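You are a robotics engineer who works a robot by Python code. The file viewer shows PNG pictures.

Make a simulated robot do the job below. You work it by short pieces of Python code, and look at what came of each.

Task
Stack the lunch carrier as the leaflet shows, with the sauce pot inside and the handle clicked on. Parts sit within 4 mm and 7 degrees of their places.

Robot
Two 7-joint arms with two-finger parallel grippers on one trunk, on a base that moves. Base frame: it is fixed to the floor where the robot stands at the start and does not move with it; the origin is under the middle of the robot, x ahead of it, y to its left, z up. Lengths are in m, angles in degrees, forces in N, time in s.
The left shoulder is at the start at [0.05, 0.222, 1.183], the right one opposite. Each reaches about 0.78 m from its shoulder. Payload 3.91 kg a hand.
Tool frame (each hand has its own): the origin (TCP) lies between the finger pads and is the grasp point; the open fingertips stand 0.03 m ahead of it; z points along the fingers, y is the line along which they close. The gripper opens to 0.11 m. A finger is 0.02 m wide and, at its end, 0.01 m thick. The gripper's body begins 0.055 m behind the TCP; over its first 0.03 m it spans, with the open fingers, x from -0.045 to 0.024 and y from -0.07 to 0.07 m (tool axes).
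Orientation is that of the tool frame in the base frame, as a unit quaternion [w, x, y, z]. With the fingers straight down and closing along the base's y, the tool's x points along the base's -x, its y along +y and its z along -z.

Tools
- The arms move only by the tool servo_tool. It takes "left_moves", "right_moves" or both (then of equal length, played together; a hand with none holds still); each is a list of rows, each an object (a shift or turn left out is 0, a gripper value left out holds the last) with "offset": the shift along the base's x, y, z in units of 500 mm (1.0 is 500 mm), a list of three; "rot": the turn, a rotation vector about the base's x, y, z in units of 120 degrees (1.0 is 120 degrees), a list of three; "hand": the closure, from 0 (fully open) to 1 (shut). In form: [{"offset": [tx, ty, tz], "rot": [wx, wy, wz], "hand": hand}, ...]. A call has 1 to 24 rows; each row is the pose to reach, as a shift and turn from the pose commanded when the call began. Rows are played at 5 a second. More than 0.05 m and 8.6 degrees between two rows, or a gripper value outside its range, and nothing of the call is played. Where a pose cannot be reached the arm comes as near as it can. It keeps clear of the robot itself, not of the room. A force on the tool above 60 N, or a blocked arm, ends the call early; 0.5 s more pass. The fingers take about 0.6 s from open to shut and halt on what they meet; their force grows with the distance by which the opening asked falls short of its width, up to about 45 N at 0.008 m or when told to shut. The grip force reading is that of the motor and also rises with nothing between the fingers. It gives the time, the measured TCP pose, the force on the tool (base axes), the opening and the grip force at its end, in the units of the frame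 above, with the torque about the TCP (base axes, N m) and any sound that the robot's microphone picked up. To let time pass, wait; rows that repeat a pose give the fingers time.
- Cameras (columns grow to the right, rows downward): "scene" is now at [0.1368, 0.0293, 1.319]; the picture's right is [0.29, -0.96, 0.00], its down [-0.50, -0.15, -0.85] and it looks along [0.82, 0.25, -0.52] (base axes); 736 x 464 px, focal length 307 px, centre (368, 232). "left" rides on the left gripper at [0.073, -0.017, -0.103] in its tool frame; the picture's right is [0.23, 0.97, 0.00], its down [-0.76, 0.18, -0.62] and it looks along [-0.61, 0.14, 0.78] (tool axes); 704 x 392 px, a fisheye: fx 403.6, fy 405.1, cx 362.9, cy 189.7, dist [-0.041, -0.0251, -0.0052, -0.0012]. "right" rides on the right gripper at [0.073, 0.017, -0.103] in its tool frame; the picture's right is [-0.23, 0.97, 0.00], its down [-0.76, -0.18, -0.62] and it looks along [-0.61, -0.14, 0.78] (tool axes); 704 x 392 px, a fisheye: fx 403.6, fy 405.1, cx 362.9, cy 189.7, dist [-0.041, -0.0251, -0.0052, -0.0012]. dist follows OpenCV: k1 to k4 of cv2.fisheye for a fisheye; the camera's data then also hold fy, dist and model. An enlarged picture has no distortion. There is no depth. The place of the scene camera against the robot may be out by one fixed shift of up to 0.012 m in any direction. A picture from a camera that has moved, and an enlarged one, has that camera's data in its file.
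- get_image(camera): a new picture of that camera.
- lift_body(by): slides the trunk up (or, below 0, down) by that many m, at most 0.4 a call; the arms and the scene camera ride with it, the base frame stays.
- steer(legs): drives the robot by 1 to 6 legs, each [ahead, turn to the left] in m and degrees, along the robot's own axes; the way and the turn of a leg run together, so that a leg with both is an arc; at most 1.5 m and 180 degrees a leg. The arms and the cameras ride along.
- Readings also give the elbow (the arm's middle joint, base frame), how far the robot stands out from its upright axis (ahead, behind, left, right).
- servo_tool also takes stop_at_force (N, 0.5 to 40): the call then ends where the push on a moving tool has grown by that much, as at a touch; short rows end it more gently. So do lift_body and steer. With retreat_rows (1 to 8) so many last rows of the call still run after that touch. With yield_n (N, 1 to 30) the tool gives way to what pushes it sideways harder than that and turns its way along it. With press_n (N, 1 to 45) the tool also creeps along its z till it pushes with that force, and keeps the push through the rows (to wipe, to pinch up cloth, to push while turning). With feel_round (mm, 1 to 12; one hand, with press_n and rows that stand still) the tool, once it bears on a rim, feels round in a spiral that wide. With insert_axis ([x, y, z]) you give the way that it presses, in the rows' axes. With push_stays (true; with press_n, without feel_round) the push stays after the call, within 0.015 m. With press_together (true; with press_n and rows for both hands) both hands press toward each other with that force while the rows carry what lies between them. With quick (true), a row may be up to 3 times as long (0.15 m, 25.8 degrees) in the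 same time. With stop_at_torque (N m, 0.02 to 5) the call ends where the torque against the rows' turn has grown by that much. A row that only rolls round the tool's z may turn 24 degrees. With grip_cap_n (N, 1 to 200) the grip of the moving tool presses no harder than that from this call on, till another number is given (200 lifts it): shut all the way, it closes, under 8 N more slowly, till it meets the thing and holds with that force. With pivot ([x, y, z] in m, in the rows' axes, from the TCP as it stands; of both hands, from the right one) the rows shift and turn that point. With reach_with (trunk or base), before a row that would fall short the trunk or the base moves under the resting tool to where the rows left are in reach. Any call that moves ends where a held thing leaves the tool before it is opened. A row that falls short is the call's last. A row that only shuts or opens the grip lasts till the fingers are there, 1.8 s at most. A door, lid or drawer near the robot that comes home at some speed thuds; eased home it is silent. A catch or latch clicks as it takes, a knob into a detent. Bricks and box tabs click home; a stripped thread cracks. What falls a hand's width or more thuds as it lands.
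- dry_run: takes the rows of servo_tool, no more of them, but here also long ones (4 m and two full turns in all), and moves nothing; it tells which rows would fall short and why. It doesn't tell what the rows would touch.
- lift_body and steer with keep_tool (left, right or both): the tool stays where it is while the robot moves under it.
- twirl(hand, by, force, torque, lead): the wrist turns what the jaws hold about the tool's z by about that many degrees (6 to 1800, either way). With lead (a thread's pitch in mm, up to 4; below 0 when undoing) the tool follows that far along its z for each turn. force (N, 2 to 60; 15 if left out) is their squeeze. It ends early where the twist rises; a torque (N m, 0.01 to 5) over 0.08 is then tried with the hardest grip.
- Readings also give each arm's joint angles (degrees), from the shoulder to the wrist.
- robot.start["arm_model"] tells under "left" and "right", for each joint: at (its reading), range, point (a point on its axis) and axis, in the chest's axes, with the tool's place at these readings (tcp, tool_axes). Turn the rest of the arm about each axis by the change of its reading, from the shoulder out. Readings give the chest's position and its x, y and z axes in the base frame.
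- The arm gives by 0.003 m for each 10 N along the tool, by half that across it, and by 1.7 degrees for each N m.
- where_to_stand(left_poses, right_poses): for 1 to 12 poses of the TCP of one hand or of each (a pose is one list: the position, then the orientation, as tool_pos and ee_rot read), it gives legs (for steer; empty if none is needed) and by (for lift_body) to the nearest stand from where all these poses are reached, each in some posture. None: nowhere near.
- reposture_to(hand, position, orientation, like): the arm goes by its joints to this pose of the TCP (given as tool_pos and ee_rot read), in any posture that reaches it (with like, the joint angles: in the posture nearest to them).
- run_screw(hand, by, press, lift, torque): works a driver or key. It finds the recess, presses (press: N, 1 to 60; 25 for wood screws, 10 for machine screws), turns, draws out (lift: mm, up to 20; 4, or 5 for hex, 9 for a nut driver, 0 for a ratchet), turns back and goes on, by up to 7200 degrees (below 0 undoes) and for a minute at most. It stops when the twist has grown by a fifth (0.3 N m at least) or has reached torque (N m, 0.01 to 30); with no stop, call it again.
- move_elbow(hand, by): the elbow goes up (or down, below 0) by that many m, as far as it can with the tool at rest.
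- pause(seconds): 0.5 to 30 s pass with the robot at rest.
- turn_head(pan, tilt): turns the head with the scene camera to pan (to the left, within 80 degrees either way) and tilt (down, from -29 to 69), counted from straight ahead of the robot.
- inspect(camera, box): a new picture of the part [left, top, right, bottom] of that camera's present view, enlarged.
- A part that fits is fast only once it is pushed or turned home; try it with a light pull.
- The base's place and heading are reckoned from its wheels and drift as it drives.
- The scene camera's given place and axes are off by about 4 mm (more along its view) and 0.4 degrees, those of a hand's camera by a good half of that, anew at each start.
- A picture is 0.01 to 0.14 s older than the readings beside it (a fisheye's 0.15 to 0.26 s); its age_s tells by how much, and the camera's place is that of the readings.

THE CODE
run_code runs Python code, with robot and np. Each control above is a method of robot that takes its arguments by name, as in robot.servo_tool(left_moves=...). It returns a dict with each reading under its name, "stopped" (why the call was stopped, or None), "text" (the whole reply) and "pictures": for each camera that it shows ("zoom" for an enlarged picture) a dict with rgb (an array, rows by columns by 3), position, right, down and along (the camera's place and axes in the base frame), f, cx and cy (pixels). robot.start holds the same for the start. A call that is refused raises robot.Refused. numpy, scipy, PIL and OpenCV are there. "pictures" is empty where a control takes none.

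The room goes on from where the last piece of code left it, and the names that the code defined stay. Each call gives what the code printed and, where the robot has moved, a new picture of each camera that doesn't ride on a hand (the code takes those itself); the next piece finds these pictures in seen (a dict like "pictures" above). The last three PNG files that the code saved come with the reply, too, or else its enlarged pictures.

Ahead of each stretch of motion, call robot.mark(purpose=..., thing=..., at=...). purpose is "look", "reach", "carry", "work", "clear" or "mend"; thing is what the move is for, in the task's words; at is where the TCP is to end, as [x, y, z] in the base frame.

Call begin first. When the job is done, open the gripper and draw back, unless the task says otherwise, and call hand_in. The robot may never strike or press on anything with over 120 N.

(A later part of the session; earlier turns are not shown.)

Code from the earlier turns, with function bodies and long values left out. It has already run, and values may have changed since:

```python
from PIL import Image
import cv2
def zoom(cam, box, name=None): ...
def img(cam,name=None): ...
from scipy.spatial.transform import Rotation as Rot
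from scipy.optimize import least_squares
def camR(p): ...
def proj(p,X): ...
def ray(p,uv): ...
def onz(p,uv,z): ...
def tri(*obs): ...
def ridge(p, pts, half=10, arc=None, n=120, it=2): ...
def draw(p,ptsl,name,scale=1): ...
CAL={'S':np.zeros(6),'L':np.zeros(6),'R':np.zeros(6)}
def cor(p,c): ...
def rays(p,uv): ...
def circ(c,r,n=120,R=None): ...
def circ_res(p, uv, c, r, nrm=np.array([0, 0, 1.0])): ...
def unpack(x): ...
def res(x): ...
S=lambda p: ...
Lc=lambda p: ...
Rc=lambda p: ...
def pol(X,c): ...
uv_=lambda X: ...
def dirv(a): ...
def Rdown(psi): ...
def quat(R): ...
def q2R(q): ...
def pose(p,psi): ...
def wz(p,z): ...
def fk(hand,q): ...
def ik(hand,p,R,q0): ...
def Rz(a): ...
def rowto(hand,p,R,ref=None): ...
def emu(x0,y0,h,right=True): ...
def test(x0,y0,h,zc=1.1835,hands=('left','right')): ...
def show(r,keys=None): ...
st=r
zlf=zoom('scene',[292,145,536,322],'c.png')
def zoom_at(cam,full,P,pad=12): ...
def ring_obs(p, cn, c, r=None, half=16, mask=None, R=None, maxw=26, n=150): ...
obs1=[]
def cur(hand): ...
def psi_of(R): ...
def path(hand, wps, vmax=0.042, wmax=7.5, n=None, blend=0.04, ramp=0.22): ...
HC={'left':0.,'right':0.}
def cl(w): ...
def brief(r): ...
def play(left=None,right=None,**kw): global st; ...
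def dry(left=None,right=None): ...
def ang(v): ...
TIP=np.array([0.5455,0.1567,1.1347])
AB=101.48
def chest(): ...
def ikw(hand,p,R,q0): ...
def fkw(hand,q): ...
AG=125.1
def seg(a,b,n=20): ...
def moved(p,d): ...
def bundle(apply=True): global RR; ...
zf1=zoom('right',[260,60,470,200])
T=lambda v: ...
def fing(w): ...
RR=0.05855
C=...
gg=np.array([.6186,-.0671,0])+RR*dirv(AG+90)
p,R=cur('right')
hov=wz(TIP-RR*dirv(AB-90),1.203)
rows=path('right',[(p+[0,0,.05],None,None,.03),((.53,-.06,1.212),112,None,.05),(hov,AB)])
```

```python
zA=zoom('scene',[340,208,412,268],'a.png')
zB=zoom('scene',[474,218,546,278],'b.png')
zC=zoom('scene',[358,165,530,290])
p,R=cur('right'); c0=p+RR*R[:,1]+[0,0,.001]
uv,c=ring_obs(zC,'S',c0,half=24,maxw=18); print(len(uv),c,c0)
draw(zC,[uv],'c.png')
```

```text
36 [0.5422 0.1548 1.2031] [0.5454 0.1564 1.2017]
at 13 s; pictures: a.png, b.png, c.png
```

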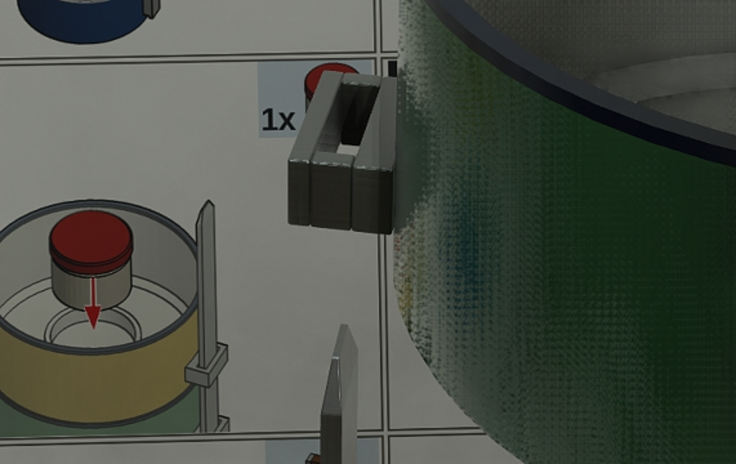

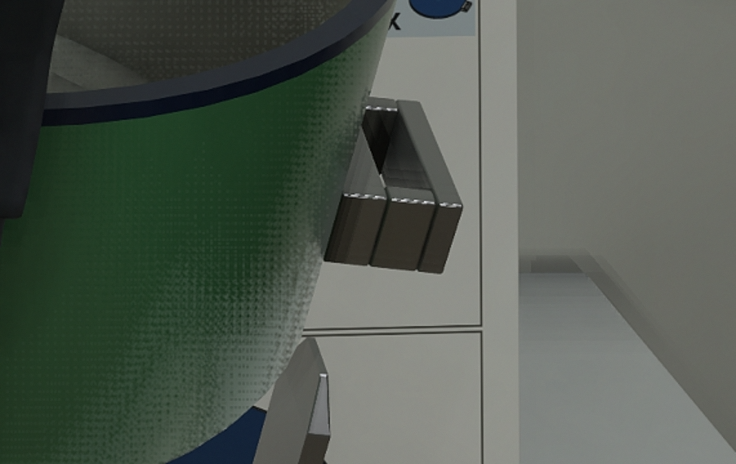

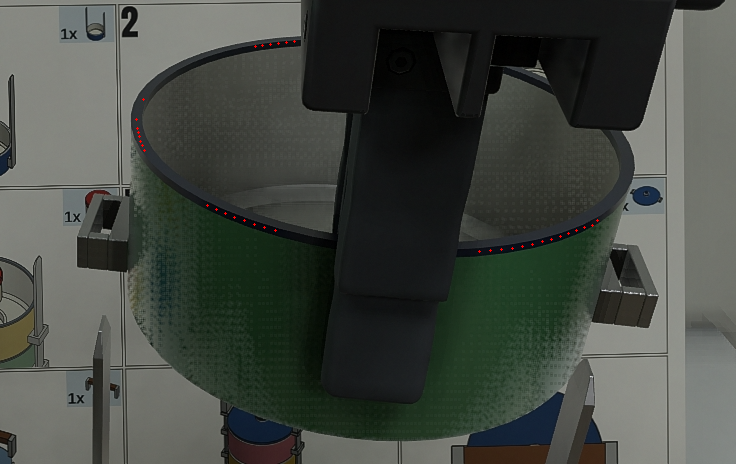

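```python
A0=0.13336/2
def lugfit(pts,c0,yaw0,hz=0.008,verbose=True,tilt_sd=0.5):
    # pts: (picture,uv,(side,a_key,t_key,top)); a_key 'o' outer,'so','si' slot edges; t_key n/f outer ends, sn/sf slot ends
    def model(x,k):
        side,ak,tk,top=k
        sw,wo,lo,ls,h=x[6:11]
        a={'o':A0+sw+wo,'so':A0+sw,'si':A0-sw}[ak]*side
        t={'n':-lo,'f':lo,'sn':-ls,'sf':ls}[tk]
        R=Rot.from_rotvec([x[4],x[5],0]).as_matrix()
        v=a*dirv(x[3])+t*dirv(x[3]-90)+np.array([0,0,h if top else 0])
        return x[:3]+R@v
    pri=np.array([.0027,.0028,.012,.0092,hz])
    def f(x):
        o=[(proj(p,model(x,k))[0]-uv)/1.0 for p,uv,k in pts]
        return np.r_[np.concatenate(o),x[4:6]/np.radians(tilt_sd),(x[6:]-pri)/.0003]
    s=least_squares(f,np.r_[c0,yaw0,0,0,pri],x_scale=np.r_[[1e-3]*3,1,.01,.01,[1e-3]*5])
    x=s.x
    if verbose: print('slot-bottom centre',x[:3],'yaw',round(x[3],2),'tilt',np.degrees(x[4:6]),'dims',x[6:]*1000,'rms',np.sqrt(np.mean(s.fun[:2*len(pts)]**2)).round(2),'sd',np.sqrt(np.diag(np.linalg.inv(s.jac.T@s.jac)))[:4])
    return x
def tipfit(pts,z=1.1347):
    # pts: (picture,uv,(side,t))  t=-1 near end, +1 far end of the ridge
    def f(x):
        return np.r_[np.concatenate([proj(p,x[:3]+k[0]*A0*dirv(x[3])+k[1]*x[4]*dirv(x[3]-90))[0]-uv for p,uv,k in pts]),(x[4]-.004)/.0002]
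    s=least_squares(f,np.r_[TIP,AB,.004],x_scale=[1e-3]*3+[1,1e-3]); print('tips',s.x,np.abs(s.fun).max().round(2)); return s.x
a=S(zA);b=S(zB)
pts=[(a,(288,162),(1,'o','n',1)),(a,(311,165),(1,'so','n',1)),(a,(353,168),(1,'si','n',1)),(a,(288,223),(1,'o','n',0)),(a,(309,226),(1,'so','n',0)),(a,(351,230),(1,'si','n',0)),(a,(323,71),(1,'o','f',1)),(a,(341,82),(1,'so','sf',1)),(a,(379,85),(1,'si','sf',1)),
(b,(463,206),(-1,'o','n',1)),(b,(437,203),(-1,'so','n',1)),(b,(389,199),(-1,'si','n',1)),(b,(441,274),(-1,'o','n',0)),(b,(416,271),(-1,'so','n',0)),(b,(370,266),(-1,'si','n',0)),(b,(419,101),(-1,'o','f',1)),(b,(397,110),(-1,'so','sf',1)),(b,(364,107),(-1,'si','sf',1))]
x=lugfit(pts,[.545,.156,1.16],AB)
t=tipfit([(a,(335,358),(1,-1)),(a,(345,324),(1,1)),(b,(324,374),(-1,-1)),(b,(311,338),(-1,1))])
print((x[:3]-t[:3])*1000,x[3]-t[3])
zD=zoom('right',[335,0,690,215])
uv,c=ring_obs(zD,'R',c0,half=30,maxw=30); print(len(uv),c,(c-p)@R)
draw(zD,[uv],'a.png')
```

```text
slot-bottom centre [0.5443 0.1557 1.1598] yaw 99.35 tilt [ 0.1829 -0.572 ] dims [ 2.5251  2.9051 11.9312  9.1574  9.4491] rms 1.6 sd [0.0002 0.     0.0001 0.1807]
tips [  0.5452   0.1564   1.1347 101.4444   0.004 ] 0.78
[-0.9725 -0.7386 25.0974] -2.097551244950722
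67 [0.5436 0.1546 1.201 ] [-0.0015  0.0564 -0.0003]
at 13 s; pictures: a.png
```

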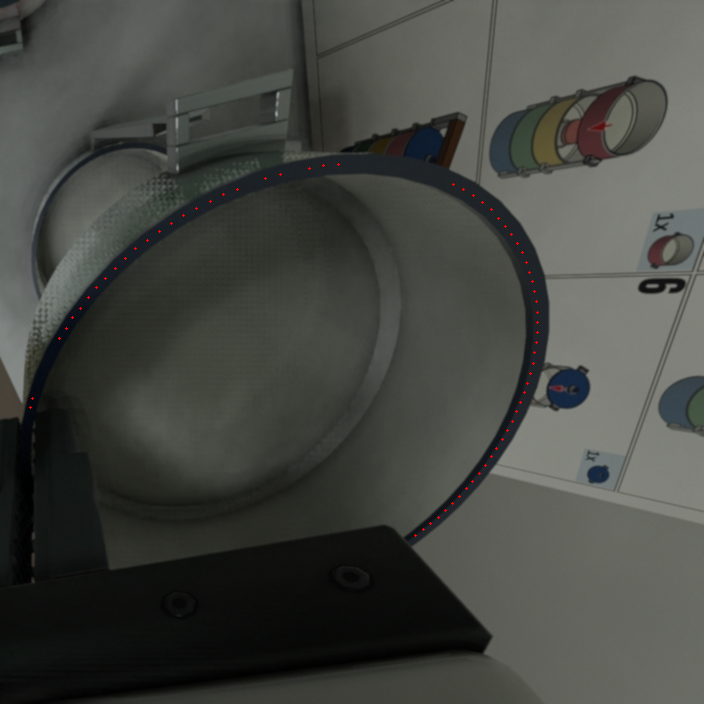

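```python
x=lugfit(pts,[.545,.156,1.16],AB,hz=.010)
x=lugfit(pts,[.545,.156,1.16],AB,hz=.010,tilt_sd=.1)
d=Rc(zD)
zt=x[2]+x[10]
for q in [(174,99),(293,69),(177,173),(288,150)]: print(pol(onz(d,q,zt),c))
print(ang(onz(d,(293,69),zt)-onz(d,(174,99),zt))+90)
# tips as the hand camera would see them
tp=np.array([t[:3]+A0*dirv(t[3])+k*.004*dirv(t[3]-90) for k in (-1,1)])
print(proj(d,tp))
zE=zoom('right',[335,0,520,30])
draw(zE,[proj(Rc(zE),tp)],'a.png')
```

```text
slot-bottom centre [0.5442 0.1557 1.1597] yaw 99.37 tilt [ 0.2044 -0.6153] dims [ 2.5254  2.9088 11.877   9.1094  9.5838] rms 1.58 sd [0.0002 0.     0.0001 0.1816]
slot-bottom centre [0.5443 0.1557 1.1597] yaw 99.24 tilt [ 0.0346 -0.0732] dims [ 2.5249  2.9108 12.0197  9.2043  9.5672] rms 1.63 sd [0.0002 0.     0.0001 0.1234]
(73.6, 109.3)
(73.3, 90.2)
(60.6, 111.0)
(60.0, 87.5)
99.2259776186304
[[176.1996 120.4314]
 [206.1577 111.571 ]]
at 13 s; pictures: a.png
```

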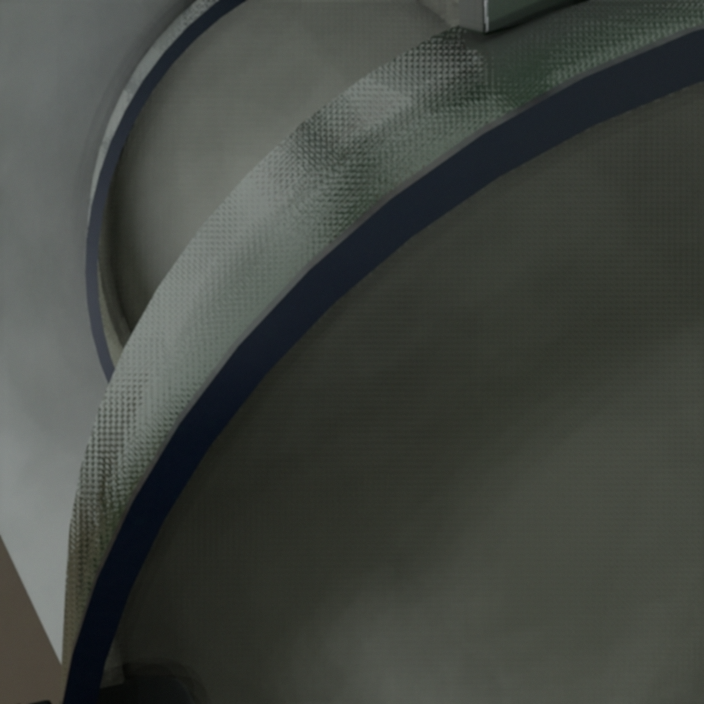

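```python
def corr(hand,x,t,dz):
    p,R=cur(hand); dR=Rz(t[3]-x[3])
    cnew=np.array([t[0],t[1],x[2]+dz])
    return cnew+dR@(p-x[:3]), dR@R
def lin(hand,wps,hand_val=None):
    p0,R0_=cur(hand); rows=[]
    for p,R in wps:
        r={'offset':[float(v) for v in (p-p0)/.5],'rot':[float(v) for v in np.degrees(Rot.from_matrix(R@R0_.T).as_rotvec())/120]}
        if hand_val is not None: r['hand']=hand_val
        rows.append(r)
    return rows
x[3]=99.3
pa,Ra=corr('right',x,t,-0.010)
rows=lin('right',[(pa+[0,0,-d],Ra) for d in (0,.008,.016,.024,.034)])
robot.mark(purpose='carry',thing='green pot',at=list(wz(pa,1.008)))
play(right=rows,stop_at_force=7)
zA=zoom('scene',[340,228,412,288],'a.png')
zB=zoom('scene',[468,238,540,298],'b.png')
```

```text
t 14.7 stopped None
left [0.4342, 0.4787, 1.1709] psi 183.67 zaxis [ 0.  0. -1.] F [-0.3, 0.3, 0.3] T [0.04, 0.0, -0.02] w 0.11 g 0.0 q [10.4, 117.5, 8.9, 115.0, 123.1, -95.2, 26.3]
right [0.488, 0.1403, 1.1579] psi 103.33 zaxis [ 0.0053  0.0035 -1.    ] F [0.2, 1.0, -0.9] T [0.01, 0.08, 0.06] w 0.0036 g 44.8 q [126.4, 9.9, -97.3, 97.0, -54.6, 85.6, -16.3]
chest [0.1514, 0.0884, 1.1829] [0.1489, 0.0885, 3.6]
>> right joints allow a turn about the tool's z of: [240.0, -160.0]
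at 15 s; pictures: scene, a.png, b.png
```

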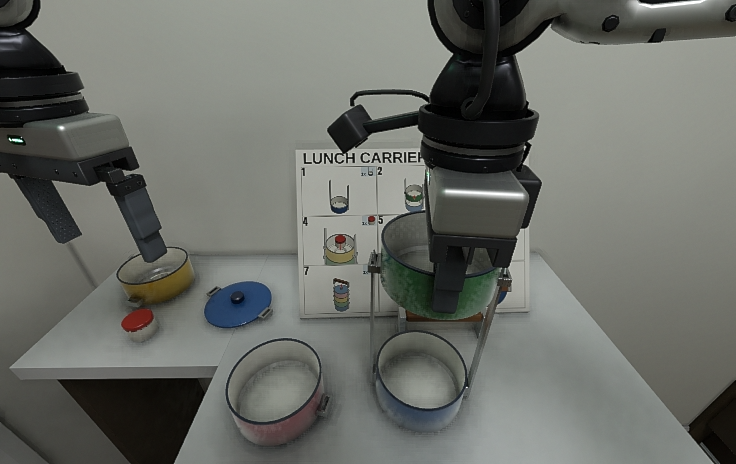

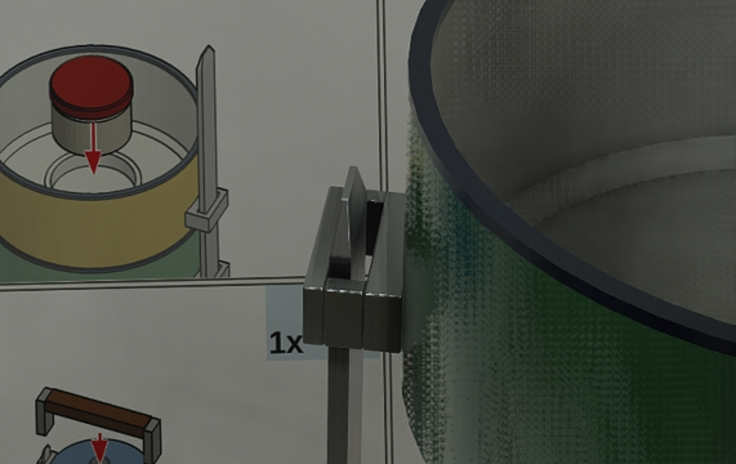

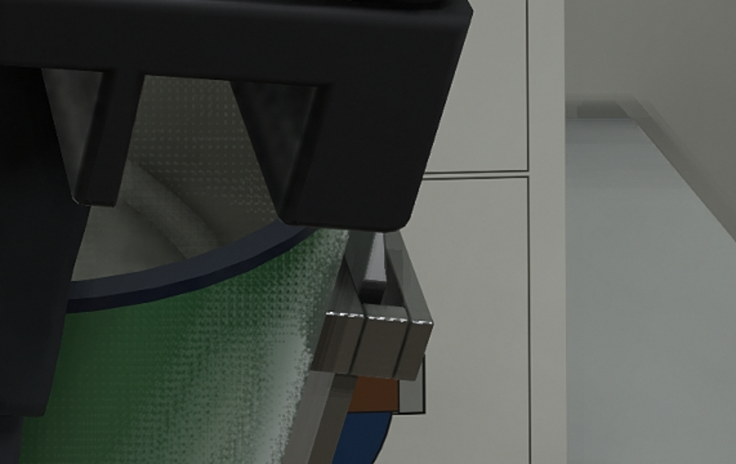

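```python
print(pa+[0,0,-.034],psi_of(Ra),Ra[:,2])
a=S(zA);b=S(zB)
pts=[(a,(304,288),(1,'o','n',1)),(a,(325,291),(1,'so','n',1)),(a,(365,294),(1,'si','n',1)),(a,(304,343),(1,'o','n',0)),(a,(324,346),(1,'so','n',0)),(a,(363,349),(1,'si','n',0)),(a,(329,186),(1,'o','f',1)),(a,(383,204),(1,'si','sf',1)),
(b,(433,323),(-1,'o','n',1)),(b,(409,321),(-1,'so','n',1)),(b,(364,317),(-1,'si','n',1)),(b,(415,381),(-1,'o','n',0)),(b,(392,378),(-1,'so','n',0)),(b,(350,374),(-1,'si','n',0))]
x=lugfit(pts,[.545,.156,1.12],AB,hz=.010,tilt_sd=.2)
print([onz(a,q,1.1347) for q in [(345,200),(354,166)]],tp)
S5=img('scene')
z=zoom_at('scene',S5,circ(C['blue'],.075)); uv,c=ring_obs(z,'S',C['blue'],half=30); print(c,(c-[0.5456,0.1569,0.9552])*1000)
print(robot.pause.__doc__)
```

```text
[0.4894 0.1434 1.1565] 103.58975860610119 [ 0.0028  0.0004 -1.    ]
slot-bottom centre [0.5455 0.1541 1.116 ] yaw 101.39 tilt [0.1965 0.0179] dims [ 2.6753  2.8947 12.0394  9.0631  9.5953] rms 0.69 sd [0.0002 0.0001 0.0002 0.1942]
[array([0.529 , 0.2201, 1.1347]), array([0.5371, 0.2216, 1.1347])] [[0.5281 0.221  1.1347]
 [0.5359 0.2226 1.1347]]
[0.5462 0.1567 0.9549] [ 0.5701 -0.231  -0.2579]
None
at 15 s; pictures: 140_zoom.png
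```

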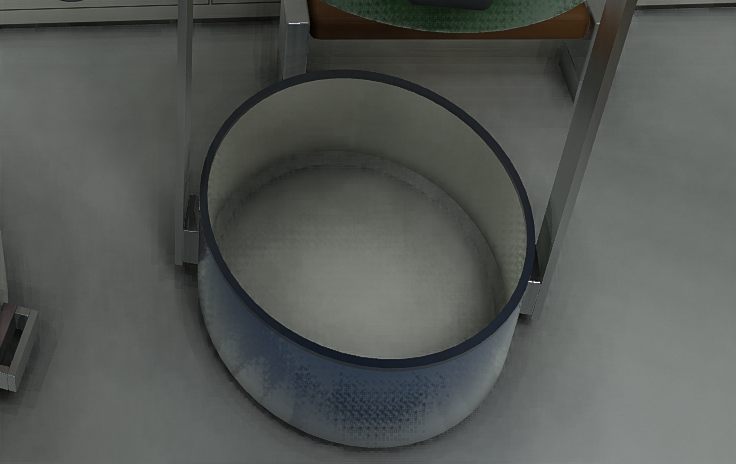

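```python
p,R=cur('right')
d=np.array([0.0002,0.0025,0])
rows=lin('right',[(p+d*min(1,.6*(i+1))+[0,0,-s],R) for i,s in enumerate((.006,.02,.04,.062,.084,.104,.12,.13,.135))])
play(right=rows)
print('target xy',p+d)
zA=zoom('scene',[345,290,510,440],'a.png')
```

```text
t 17.4 stopped None
left [0.4353, 0.4793, 1.1721] psi 183.67 zaxis [ 0.  0. -1.] F [0.6, 0.4, -0.1] T [0.01, 0.02, -0.01] w 0.11 g 0.0 q [10.4, 117.4, 8.8, 115.2, 123.0, -95.1, 26.4]
right [0.4873, 0.146, 1.0216] psi 103.65 zaxis [ 0.0028  0.0003 -1.    ] F [0.9, -1.7, -1.0] T [-0.07, 0.07, -0.09] w 0.0036 g 45.4 q [115.5, 6.1, -109.3, 104.5, -68.0, 69.3, -10.0]
chest [0.1509, 0.0867, 1.1841] [0.1489, 0.0885, 3.6]
>> right joints allow a turn about the tool's z of: [230.0, -160.0]
target xy [0.4882 0.1428 1.1579]
at 17 s; pictures: scene, a.png
```

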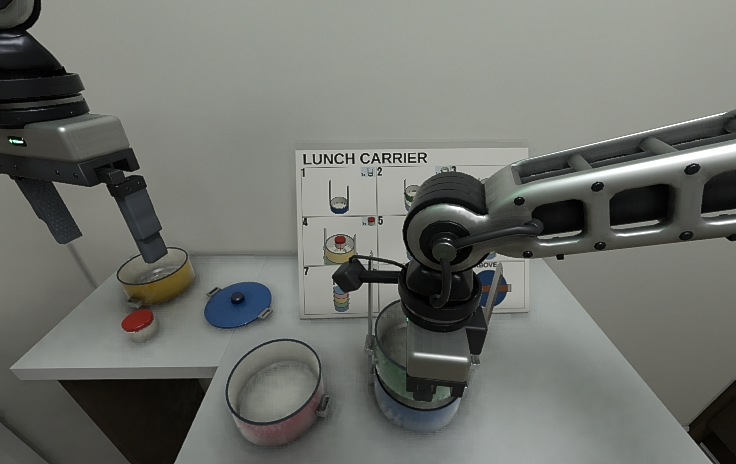

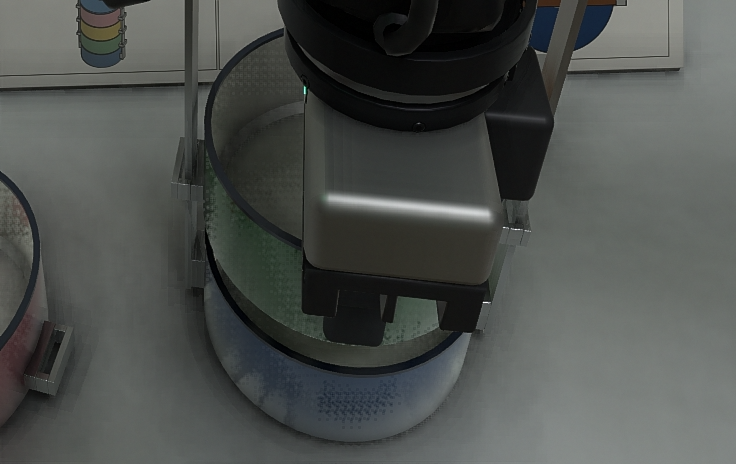

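```python
p,R=cur('right')
d=np.array([0.0008,-0.0018,0])
rows=lin('right',[(p+d+[0,0,-s],R) for s in (.005,.01,.014,.018,.021,.024,.027)])
play(right=rows,stop_at_force=6)
zA=zoom('scene',[345,300,510,445],'a.png')
```

```text
t 19.1 stopped stopped in row 6 (right hand): the force on the tool changed by as much as was asked; the commanded pose now lies on the row's line, as far along as the tool got
left [0.4351, 0.4794, 1.1721] psi 183.67 zaxis [ 0.  0. -1.] F [-0.7, 0.1, -0.5] T [0.01, -0.02, 0.01] w 0.11 g 0.0 q [10.4, 117.4, 8.8, 115.2, 123.0, -95.1, 26.3]
right [0.4882, 0.144, 1.0057] psi 103.65 zaxis [ 0.0028  0.0003 -1.    ] F [0.2, -0.1, -2.1] T [-0.02, 0.12, -0.02] w 0.0036 g 45.3 q [114.0, 6.0, -110.7, 105.0, -70.0, 67.7, -9.5]
chest [0.1508, 0.0868, 1.184] [0.1489, 0.0885, 3.6]
>> right joints allow a turn about the tool's z of: [220.0, -160.0]
>> stopped in row 6 (right hand): the force on the tool changed by as much as was asked; the commanded pose now lies on the row's line, as far along as the tool got
at 19 s; pictures: scene, a.png
```

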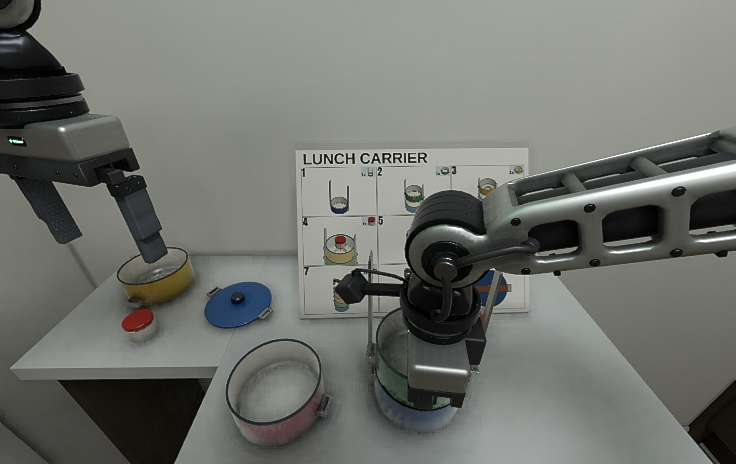

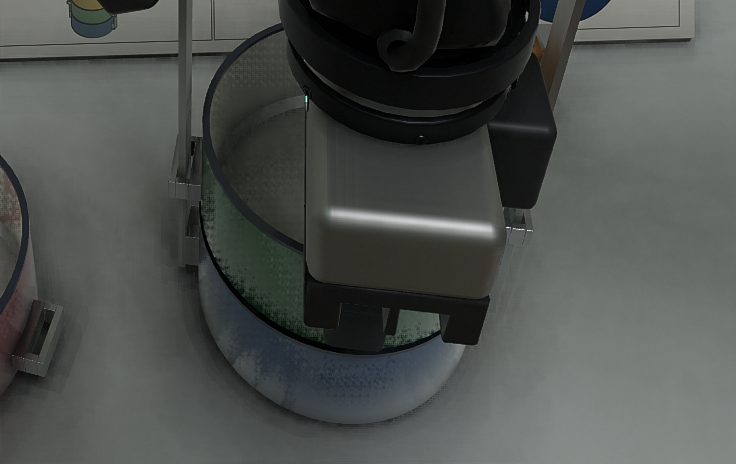

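```python
p,R=cur('right')
HC['right']=1.0
rows=lin('right',[(p+[0,0,-.0007],R)],1.0)+lin('right',[(p+[0,0,-.0007],R)],cl(.024))
robot.mark(purpose='clear',thing='green pot',at=list(wz(p,1.08)))
play(right=rows)
HB=np.array([.6577,.143,0]); AH=110.6
p,R=cur('right')
rows=path('right',[(wz(p,1.118),None,cl(.026),.035),((.648,.160,1.118),107,cl(.04),.035),(wz(HB,1.005),AH,cl(.04))],vmax=.036)
if dry(right=rows):
    robot.mark(purpose='reach',thing='handle',at=list(wz(HB,.961)))
    play(right=rows)
print(st['right_elbow'])
R5=img('right','a.png'); S5=img('scene')
```

```text
t 20.3 stopped None
left [0.4352, 0.4794, 1.1721] psi 183.67 zaxis [ 0.  0. -1.] F [0.1, 0.6, -1.1] T [0.03, -0.01, 0.0] w 0.11 g 0.0 q [10.4, 117.4, 8.8, 115.2, 123.0, -95.1, 26.4]
right [0.489, 0.1447, 1.0045] psi 103.65 zaxis [ 0.0028  0.0003 -1.    ] F [-0.6, 0.4, -0.3] T [-0.03, 0.02, 0.02] w 0.0239 g 0.0 q [113.9, 5.9, -110.8, 104.9, -70.1, 67.6, -9.5]
chest [0.1508, 0.0868, 1.1841] [0.1489, 0.0885, 3.6]
>> right joints allow a turn about the tool's z of: [220.0, -160.0]
dry 13 every row is in reach
t 23.3 stopped None
left [0.4352, 0.4794, 1.1721] psi 183.67 zaxis [ 0.002   0.0001 -1.    ] F [0.1, -0.1, -0.2] T [0.0, -0.02, 0.01] w 0.11 g 0.0 q [10.4, 117.4, 8.7, 115.2, 123.0, -95.1, 26.4]
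right [0.6571, 0.1444, 1.0041] psi 110.36 zaxis [-0.0005  0.0028 -1.    ] F [0.2, -0.1, -0.5] T [-0.01, 0.0, 0.01] w 0.0399 g 0.1 q [102.3, 0.7, -109.0, 62.5, -70.1, 79.4, -48.9]
chest [0.1508, 0.0868, 1.1844] [0.1489, 0.0884, 3.6]
>> right joints allow a turn about the tool's z of: [230.0, -120.0]
[0.5076, -0.0964, 1.2388]
at 23 s; pictures: scene, a.png
```

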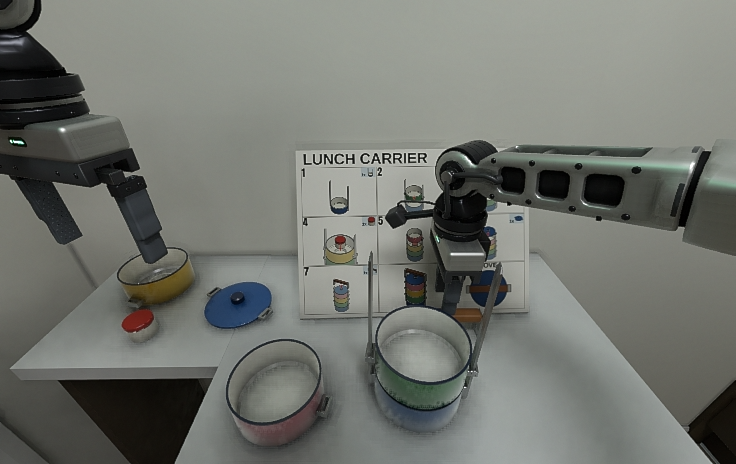

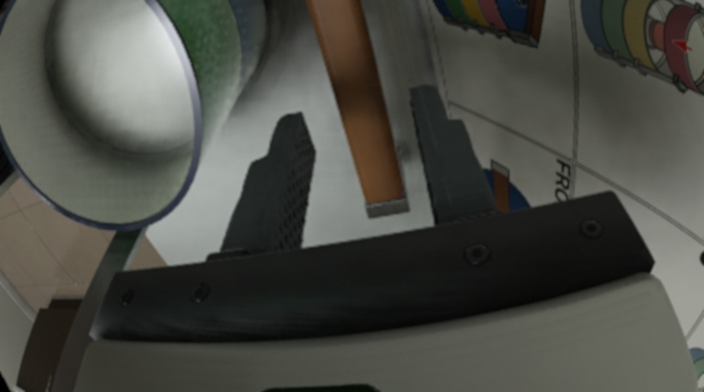

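```python
zH=zoom('right',[270,0,460,235],'a.png')
zS=zoom('scene',[365,290,500,440],'b.png')
z=zoom_at('scene',S5,circ(np.array([.546,.157,1.0056]),.07)); uv,c=ring_obs(z,'S',np.array([.546,.157,1.0056]),half=24); print('green rim',len(uv),c)
p,R=cur('right')
q=np.array(st['right_joint angles']); _,_,pts=fkw('right',q)
tipR=TIP-A0*dirv(AB)
def dseg(X,a,b):
    t=np.clip((X-a)@(b-a)/((b-a)@(b-a)),0,1); return np.linalg.norm(X-a-t*(b-a)),X-a-t*(b-a)
print(pts[3],pts[5],dseg(tipR,pts[3],pts[5]),dseg(tipR,pts[3]-[0,0,.03],pts[5]-[0,0,.044]))
```

```text
green rim 124 [0.5463 0.1587 1.0073]
[ 0.5055 -0.0982  1.2414] [0.6578 0.1427 1.1959] (np.float64(0.09426900124755035), array([-0.0539,  0.02  , -0.0747])) (np.float64(0.06708799427082501), array([-0.0516,  0.0237, -0.0358]))
at 23 s; pictures: a.png, b.png
```

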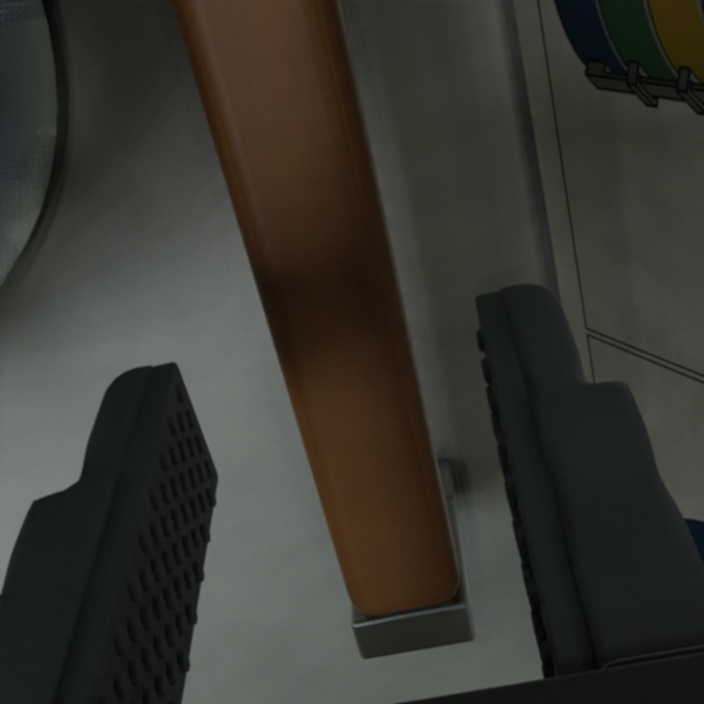

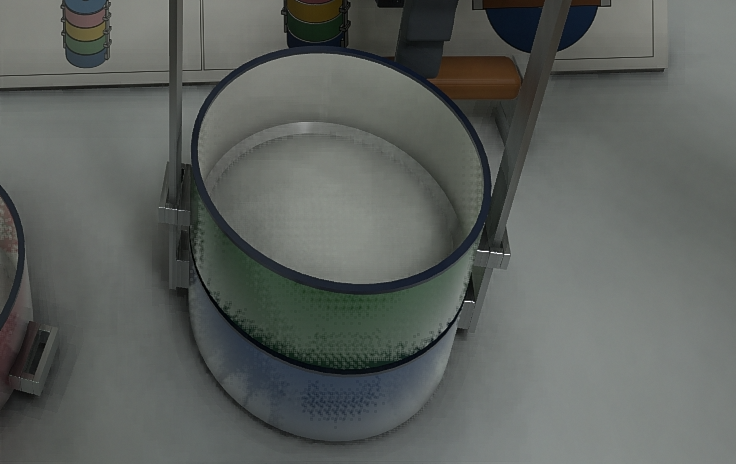

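```python
h=Rc(zH)
for z in (0.946,0.949,0.952):
    P=np.array([onz(h,q,z) for q in [(352,623),(463,601),(474,640),(363,658)]])
    e1=[onz(h,q,z-.003) for q in [(173,0),(350,598)]]; e2=[onz(h,q,z-.003) for q in [(339,0),(458,585)]]
    print(z,((P.mean(0)-p)@R)*1000,np.linalg.norm(P[0]-P[1]),np.linalg.norm(P[1]-P[2]),[((a-p)@R*1000).round(1) for a in e1+e2],ang(e1[0]-e1[1]),ang(e2[0]-e2[1]))
zb1=[o[2] for o in obs1 if o[0]=='blue' and o[1]=='S'][0]
for z in (0.949,0.952):
    print([onz(S(zlf),q,z) for q in [(338,437),(556,437)]])
```

```text
0.946 [-72.3082  -1.743   57.8981] 0.022233258070196934 0.010521078526541616 [array([ 45.3, -12.4,  61.2]), array([-63.7, -12.5,  60.9]), array([40.1,  9.8, 61.2]), array([-65.3,   8.8,  60.9])] 110.28640504242169 109.8127814218476
0.949 [-69.68    -1.3847  54.9056] 0.021826458759028382 0.010328575588653176 [array([ 45.7, -11.8,  58.2]), array([-61.3, -12. ,  57.9]), array([40.7,  9.9, 58.2]), array([-62.8,   8.9,  57.9])] 110.28640504242169 109.81278142184762
0.952 [-67.0518  -1.0263  51.913 ] 0.021419659447860034 0.010136072650764712 [array([ 46.2, -11.3,  55.2]), array([-58.8, -11.4,  54.9]), array([41.2, 10.1, 55.2]), array([-60.4,   9.1,  54.9])] 110.28640504242169 109.81278142184763
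[array([0.638 , 0.2065, 0.949 ]), array([0.6857, 0.0787, 0.949 ])]
[array([0.6351, 0.2059, 0.952 ]), array([0.6825, 0.0791, 0.952 ])]
at 23 s; pictures: none, as the robot has not moved
```

```python
hg=np.array([.6568,.1419,.9615]); Rh=Rdown(110.3)
rows=lin('right',[(wz(hg,z),Rh) for z in (.992,.98,.969,.9615)],cl(.036))
r=play(right=rows,stop_at_force=7)
if not r['stopped']:
    p,R=cur('right')
    play(right=[{'hand':1.0}])
R6=img('right','a.png')
```

```text
t 25.4 stopped None
left [0.4351, 0.4795, 1.1721] psi 183.67 zaxis [ 0.  0. -1.] F [-0.1, 0.1, 0.5] T [-0.02, -0.04, -0.01] w 0.11 g 0.1 q [10.3, 117.9, 9.3, 114.6, 123.5, -95.5, 26.1]
right [0.6564, 0.1392, 0.9625] psi 110.36 zaxis [-0.0005  0.0028 -1.    ] F [-0.1, 0.4, -1.2] T [-0.04, -0.02, 0.0] w 0.0359 g 0.1 q [99.9, 0.8, -113.0, 63.8, -70.4, 74.4, -48.6]
chest [0.1513, 0.0869, 1.1797] [0.1489, 0.0885, 3.6]
>> right joints allow a turn about the tool's z of: [230.0, -120.0]
t 26.0 stopped None
left [0.4351, 0.4795, 1.172] psi 183.67 zaxis [ 0.  0. -1.] F [-0.3, 0.1, 0.3] T [0.02, -0.03, 0.01] w 0.11 g 0.0 q [10.3, 117.9, 9.3, 114.6, 123.5, -95.5, 26.1]
right [0.6566, 0.1392, 0.9628] psi 110.36 zaxis [-0.0005  0.0028 -1.    ] F [0.0, 0.1, -0.1] T [0.02, -0.05, 0.03] w 0.0213 g 45.1 q [99.9, 0.8, -113.0, 63.8, -70.5, 74.4, -48.6]
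chest [0.1513, 0.0869, 1.1797] [0.1489, 0.0885, 3.6]
>> right joints allow a turn about the tool's z of: [230.0, -120.0]
at 26 s; pictures: scene, a.png
```

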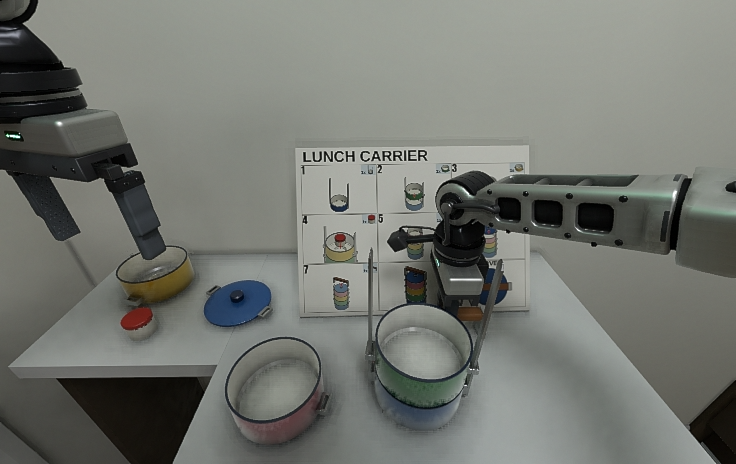

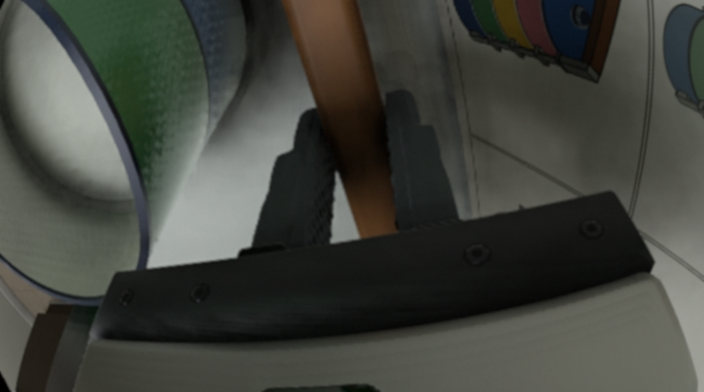

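```python
p,R=cur('right')
rows=path('right',[(wz(p,1.07),None,None,.04),((.70,0.0,1.16),110,None,.05),((.52,-.13,1.21),106)])
if dry(right=rows):
    robot.mark(purpose='carry',thing='handle',at=[.52,-.13,1.21])
    play(right=rows)
AY=191.7
yg=C['yellow']+RR*dirv(AY+90)
q1,e,mg=ikw('left',wz(yg,1.03),Rdown(AY),[104,62,-104,60,94,-92,1]); print(q1,e,mg)
q0=np.array(st['left_joint angles'])
print([fkw('left',q0+(q1-q0)*t)[0].round(3) for t in np.linspace(0,1,9)])
```

```text
dry 15 every row is in reach
t 27.9 stopped stopped in row 8 (right hand): the held thing left the tool; the commanded pose is now the measured one
left [0.4351, 0.4797, 1.172] psi 183.67 zaxis [ 0.  0. -1.] F [-0.3, 0.0, -0.3] T [0.02, 0.0, -0.01] w 0.11 g 0.1 q [10.3, 117.9, 9.3, 114.6, 123.5, -95.5, 26.1]
right [0.6759, 0.0797, 1.1106] psi 110.36 zaxis [-0.0005  0.0028 -1.    ] F [-0.4, -0.5, 0.0] T [0.02, 0.02, 0.01] w 0.0001 g 34.8 q [112.5, 9.3, -105.1, 62.7, -65.2, 90.7, -56.3]
chest [0.1512, 0.0869, 1.1797] [0.1489, 0.0886, 3.6]
>> right joints allow a turn about the tool's z of: [240.0, -110.0]
>> stopped in row 8 (right hand): the held thing left the tool; the commanded pose is now the measured one
[101.4684  64.8111 -99.9717  61.2963  94.0631 -92.7143   4.2338] 0.00043054445826533436 22.28570824049929
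[array([0.435, 0.479, 1.172]), array([0.442, 0.529, 1.159]), array([0.451, 0.568, 1.132]), array([0.466, 0.593, 1.097]), array([0.487, 0.606, 1.061]), array([0.514, 0.61 , 1.031]), array([0.543, 0.612, 1.012]), array([0.571, 0.62 , 1.011]), array([0.595, 0.638, 1.03 ])]
at 28 s; pictures: scene
```

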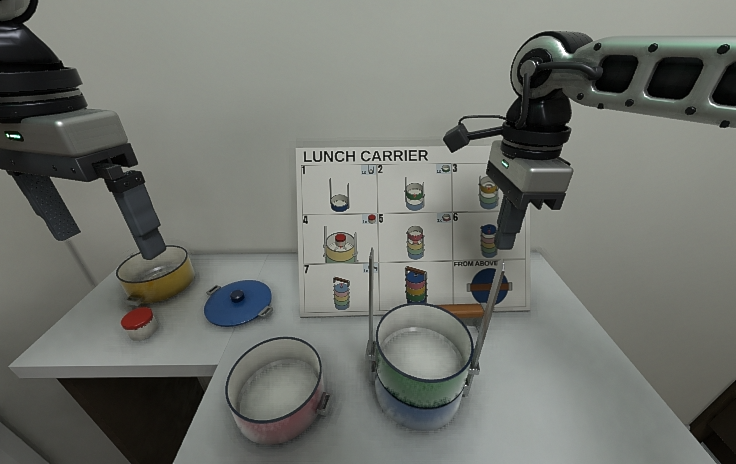

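```python
print(st['text'])
R7=img('right','a.png'); S7=img('scene')
zS=zoom('scene',[390,275,520,365],'b.png')
zH=zoom('right',[180,0,420,120],'c.png')
```

```text
time: 27.9
left_tool_pos: [0.4351, 0.4797, 1.172]
left_ee_rot: [0.0, -0.032, 0.999, 0.0]
left_ft_force: [-0.3, 0.0, -0.3]
left_torque: [0.02, 0.0, -0.01]
left_width: 0.11
left_grasp_force: 0.1
left_joint angles: [10.3, 117.9, 9.3, 114.6, 123.5, -95.5, 26.1]
left_elbow: [0.1658, 0.5764, 1.3205]
right_tool_pos: [0.6759, 0.0797, 1.1106]
right_ee_rot: [-0.001, 0.571, 0.821, 0.001]
right_ft_force: [-0.4, -0.5, 0.0]
right_torque: [0.02, 0.02, 0.01]
right_width: 0.0001
right_grasp_force: 34.8
right_joint angles: [112.5, 9.3, -105.1, 62.7, -65.2, 90.7, -56.3]
right_elbow: [0.4914, -0.1383, 1.2914]
right joints allow a turn about the tool's z of: [240.0, -110.0]
trunk travel left (down, up): [-0.422, 0.061]
robot x, y, heading: [0.1489, 0.0886, 3.6]
stands out: [0.584, 0.293, 0.556, 0.322]
chest position: [0.1512, 0.0869, 1.1797]
chest axes: [[0.998, 0.0631, 0.0], [-0.0631, 0.998, 0.0001], [0.0, -0.0001, 1.0]]
head pan, tilt: [16.8, 31.4]
stopped in row 8 (right hand): the held thing left the tool; the commanded pose is now the measured one
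at 28 s; pictures: a.png, b.png, c.png
```

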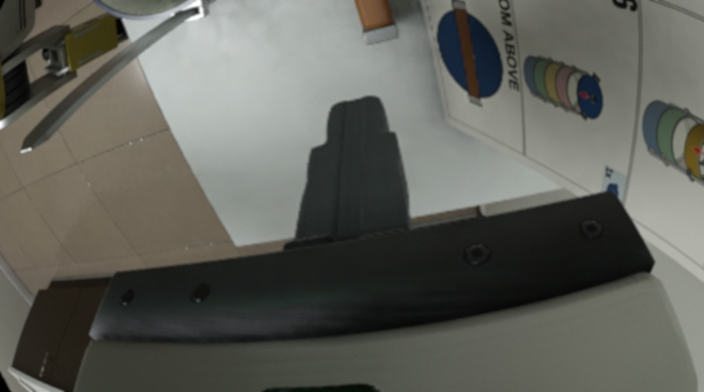

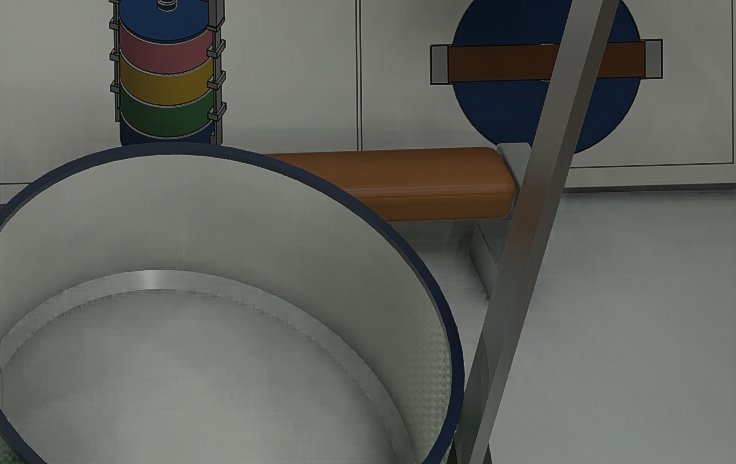

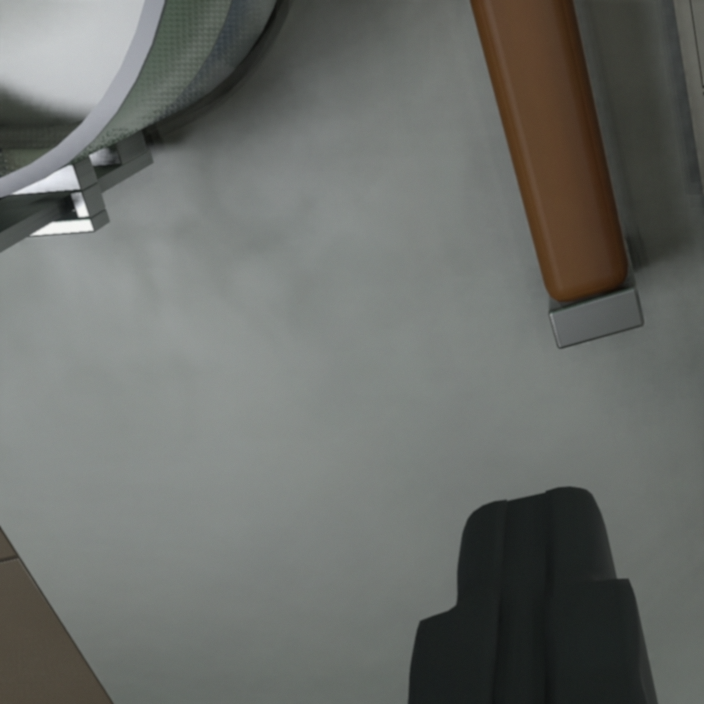

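```python
h=Rc(zH)
for z in (0.946,0.949,0.952):
    P=np.array([onz(h,q,z) for q in [(549,311),(636,287),(644,324),(559,349)]])
    e1=[onz(h,q,z-.003) for q in [(471,0),(547,285)]]; e2=[onz(h,q,z-.003) for q in [(572,0),(627,260)]]
    print(z,P.mean(0),np.linalg.norm(P[0]-P[1]),ang(e1[0]-e1[1]),ang(e2[0]-e2[1]),'scene',onz(S(zS),(498,144),z),'far inner corner by hand',P[1])
print(tri((S(zS),(498,144)),(h,(636,287))))
pg6=np.array([0.6566,0.1392,0.9628]); Rg6=Rdown(110.36)
im=R6['rgb'][0:260,220:500].astype(float); im=np.clip(255*(im/255)**.6,0,255).astype(np.uint8)
Image.fromarray(cv2.resize(im,None,fx=4,fy=4,interpolation=cv2.INTER_CUBIC)).save('a.png')
zF=zoom('scene',[480,190,560,265],'b.png')
```

```text
0.946 [0.6896 0.0769 0.946 ] 0.022975291180284293 113.08839659190684 112.81569343802046 scene [0.7029 0.088  0.946 ] far inner corner by hand [0.6984 0.0857 0.946 ]
0.949 [0.6894 0.0777 0.949 ] 0.022719119648663147 113.08839659190693 112.81569343802045 scene [0.6995 0.0884 0.949 ] far inner corner by hand [0.698  0.0865 0.949 ]
0.952 [0.6891 0.0786 0.952 ] 0.022462948117041796 113.08839659190693 112.81569343802042 scene [0.6961 0.0887 0.952 ] far inner corner by hand [0.6976 0.0872 0.952 ]
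(array([0.6976, 0.0878, 0.9509]), [0.0008071364731164152, 0.0008071364731163709])
at 28 s; pictures: a.png, b.png
```

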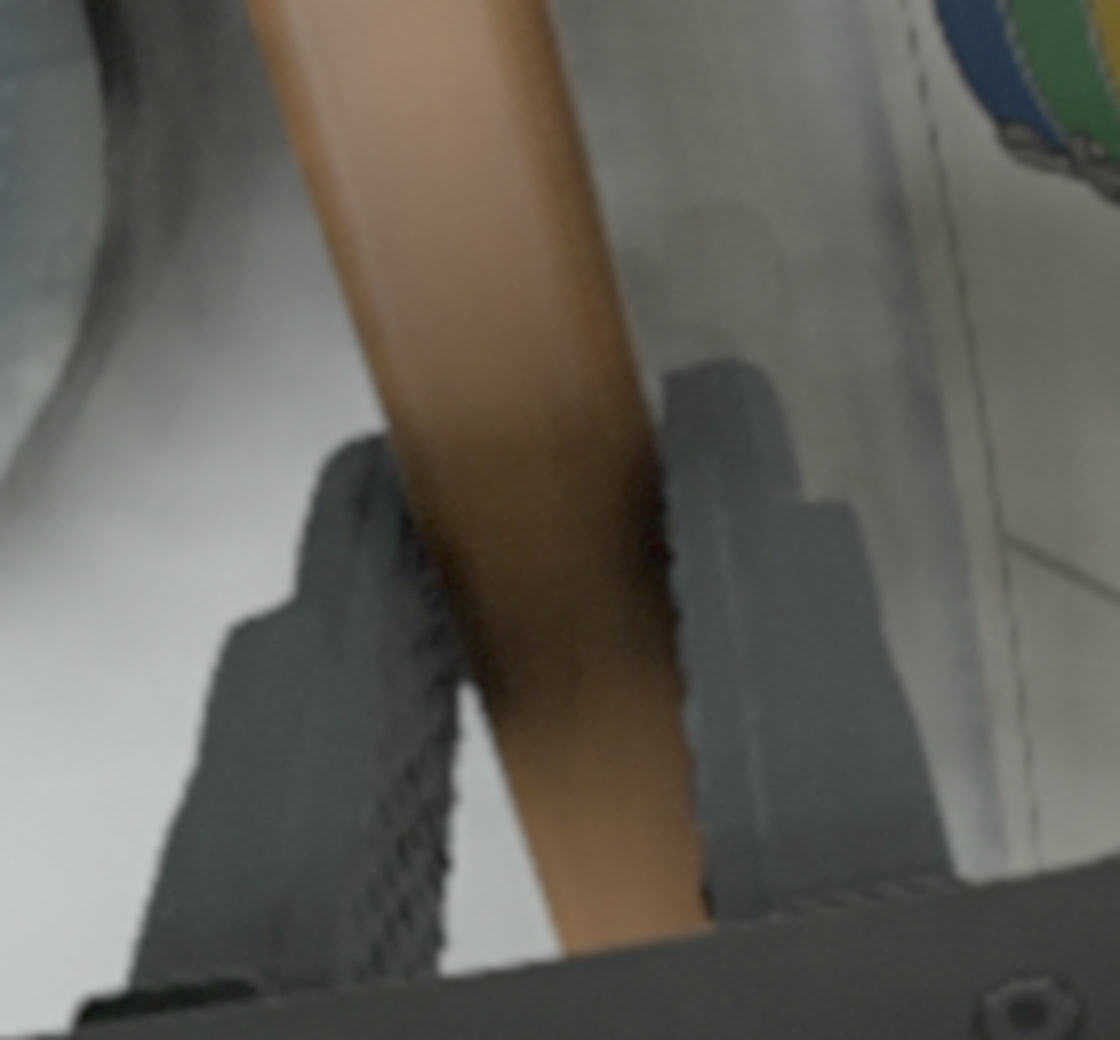

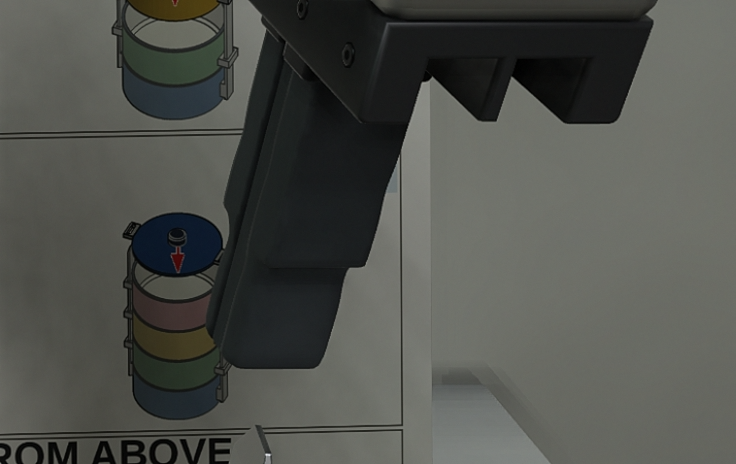

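```python
p,R=cur('right')
def intool(pic,uv,axis,val):
    o=(pic['position']-p)@R; d=ray(pic,uv)@R
    return (o+d*(val-o[axis])/d[axis])*1000
h=Rc(R7)
for q in [(113,272),(612,191),(91,335),(653,268)]: print(q,intool(h,q,0,.024),intool(h,q,0,.016),intool(h,q,2,-.055))
print('rail corners from two views',[( (tri((S(zF),a),(h,b))[0]-p)@R*1000) for a,b in [((365,122),(113,272)),((387,22),(91,335))]])
print([intool(S(zF),q,1,-.06) for q in [(365,122),(407,122),(568,122),(617,123),(653,20),(387,22)]])
print('finger tip',[intool(S(zF),q,1,-.009) for q in [(232,368),(320,368),(262,266),(364,266)]])
```

```text
(113, 272) [ 24.     -54.0271 -55.171 ] [ 16.     -65.6595 -47.1525] [ 23.8294 -54.2752 -55.    ]
(612, 191) [ 24.      53.2571 -55.0378] [ 16.      59.1526 -46.9976] [ 23.9624  53.2848 -55.    ]
(91, 335) [ 24.     -52.4687 -73.441 ] [ 16.     -63.8465 -68.4074] [ -5.3088 -94.1525 -55.    ]
(653, 268) [ 24.     52.568 -74.05 ] [ 16.      58.3509 -69.116 ] [ -6.8874  74.8955 -55.    ]
rail corners from two views [array([ 23.3041, -54.5393, -55.1814]), array([ 23.4769, -52.8374, -73.6167])]
[array([ 25.9623, -60.    , -58.3545]), array([ 18.7028, -60.    , -58.3763]), array([ -9.1164, -60.    , -58.4598]), array([-17.644, -60.   , -58.291]), array([-17.3016, -60.    , -77.7022]), array([ 27.1594, -60.    , -77.2109])]
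finger tip [array([11.3089, -9.    , 28.7783]), array([-8.0173, -9.    , 28.711 ]), array([10.8057, -9.    ,  2.4063]), array([-10.8558,  -9.    ,   2.3355])]
at 28 s; pictures: none, as the robot has not moved
```

```python
AH=113.0
hc=np.array([.6893,.0782,0])+A0*dirv(AH); print(hc)
Rh=Rdown(AH)@Rot.from_euler('y',8,degrees=True).as_matrix(); print(Rh[:,2],Rh[:,2]@dirv(AH))
hg=wz(hc-0.002*dirv(AH),0.949)
HC['right']=1.0
rows=path('right',[(wz(hg,1.07),Rh,cl(.04),.03),(wz(hg,0.997),Rh,cl(.04))],vmax=.03)
if dry(right=rows):
    robot.mark(purpose='mend',thing='handle',at=list(hg))
    play(right=rows)
print(st['right_elbow'])
R8=img('right'); zH=zoom('right',[270,0,460,235],'a.png')
```

```text
[0.6632 0.1396 0.    ]
[-0.0544  0.1281 -0.9903] 0.1391731009600654
dry 6 every row is in reach
t 29.4 stopped None
left [0.4352, 0.4795, 1.1721] psi 183.67 zaxis [ 0.002   0.0001 -1.    ] F [-0.6, 0.4, -0.3] T [-0.03, -0.02, 0.0] w 0.11 g 0.0 q [10.3, 117.9, 9.3, 114.6, 123.5, -95.5, 26.1]
right [0.6638, 0.1393, 0.9975] psi 113.07 zaxis [-0.052   0.1277 -0.9905] F [0.5, -0.3, 0.2] T [0.01, 0.0, 0.01] w 0.0404 g 0.1 q [99.3, 5.2, -105.4, 63.0, -68.4, 76.7, -55.3]
chest [0.1513, 0.0869, 1.1797] [0.1489, 0.0885, 3.6]
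>> right joints allow a turn about the tool's z of: [240.0, -120.0]
[0.5116, -0.1196, 1.2209]
at 29 s; pictures: scene, a.png
```

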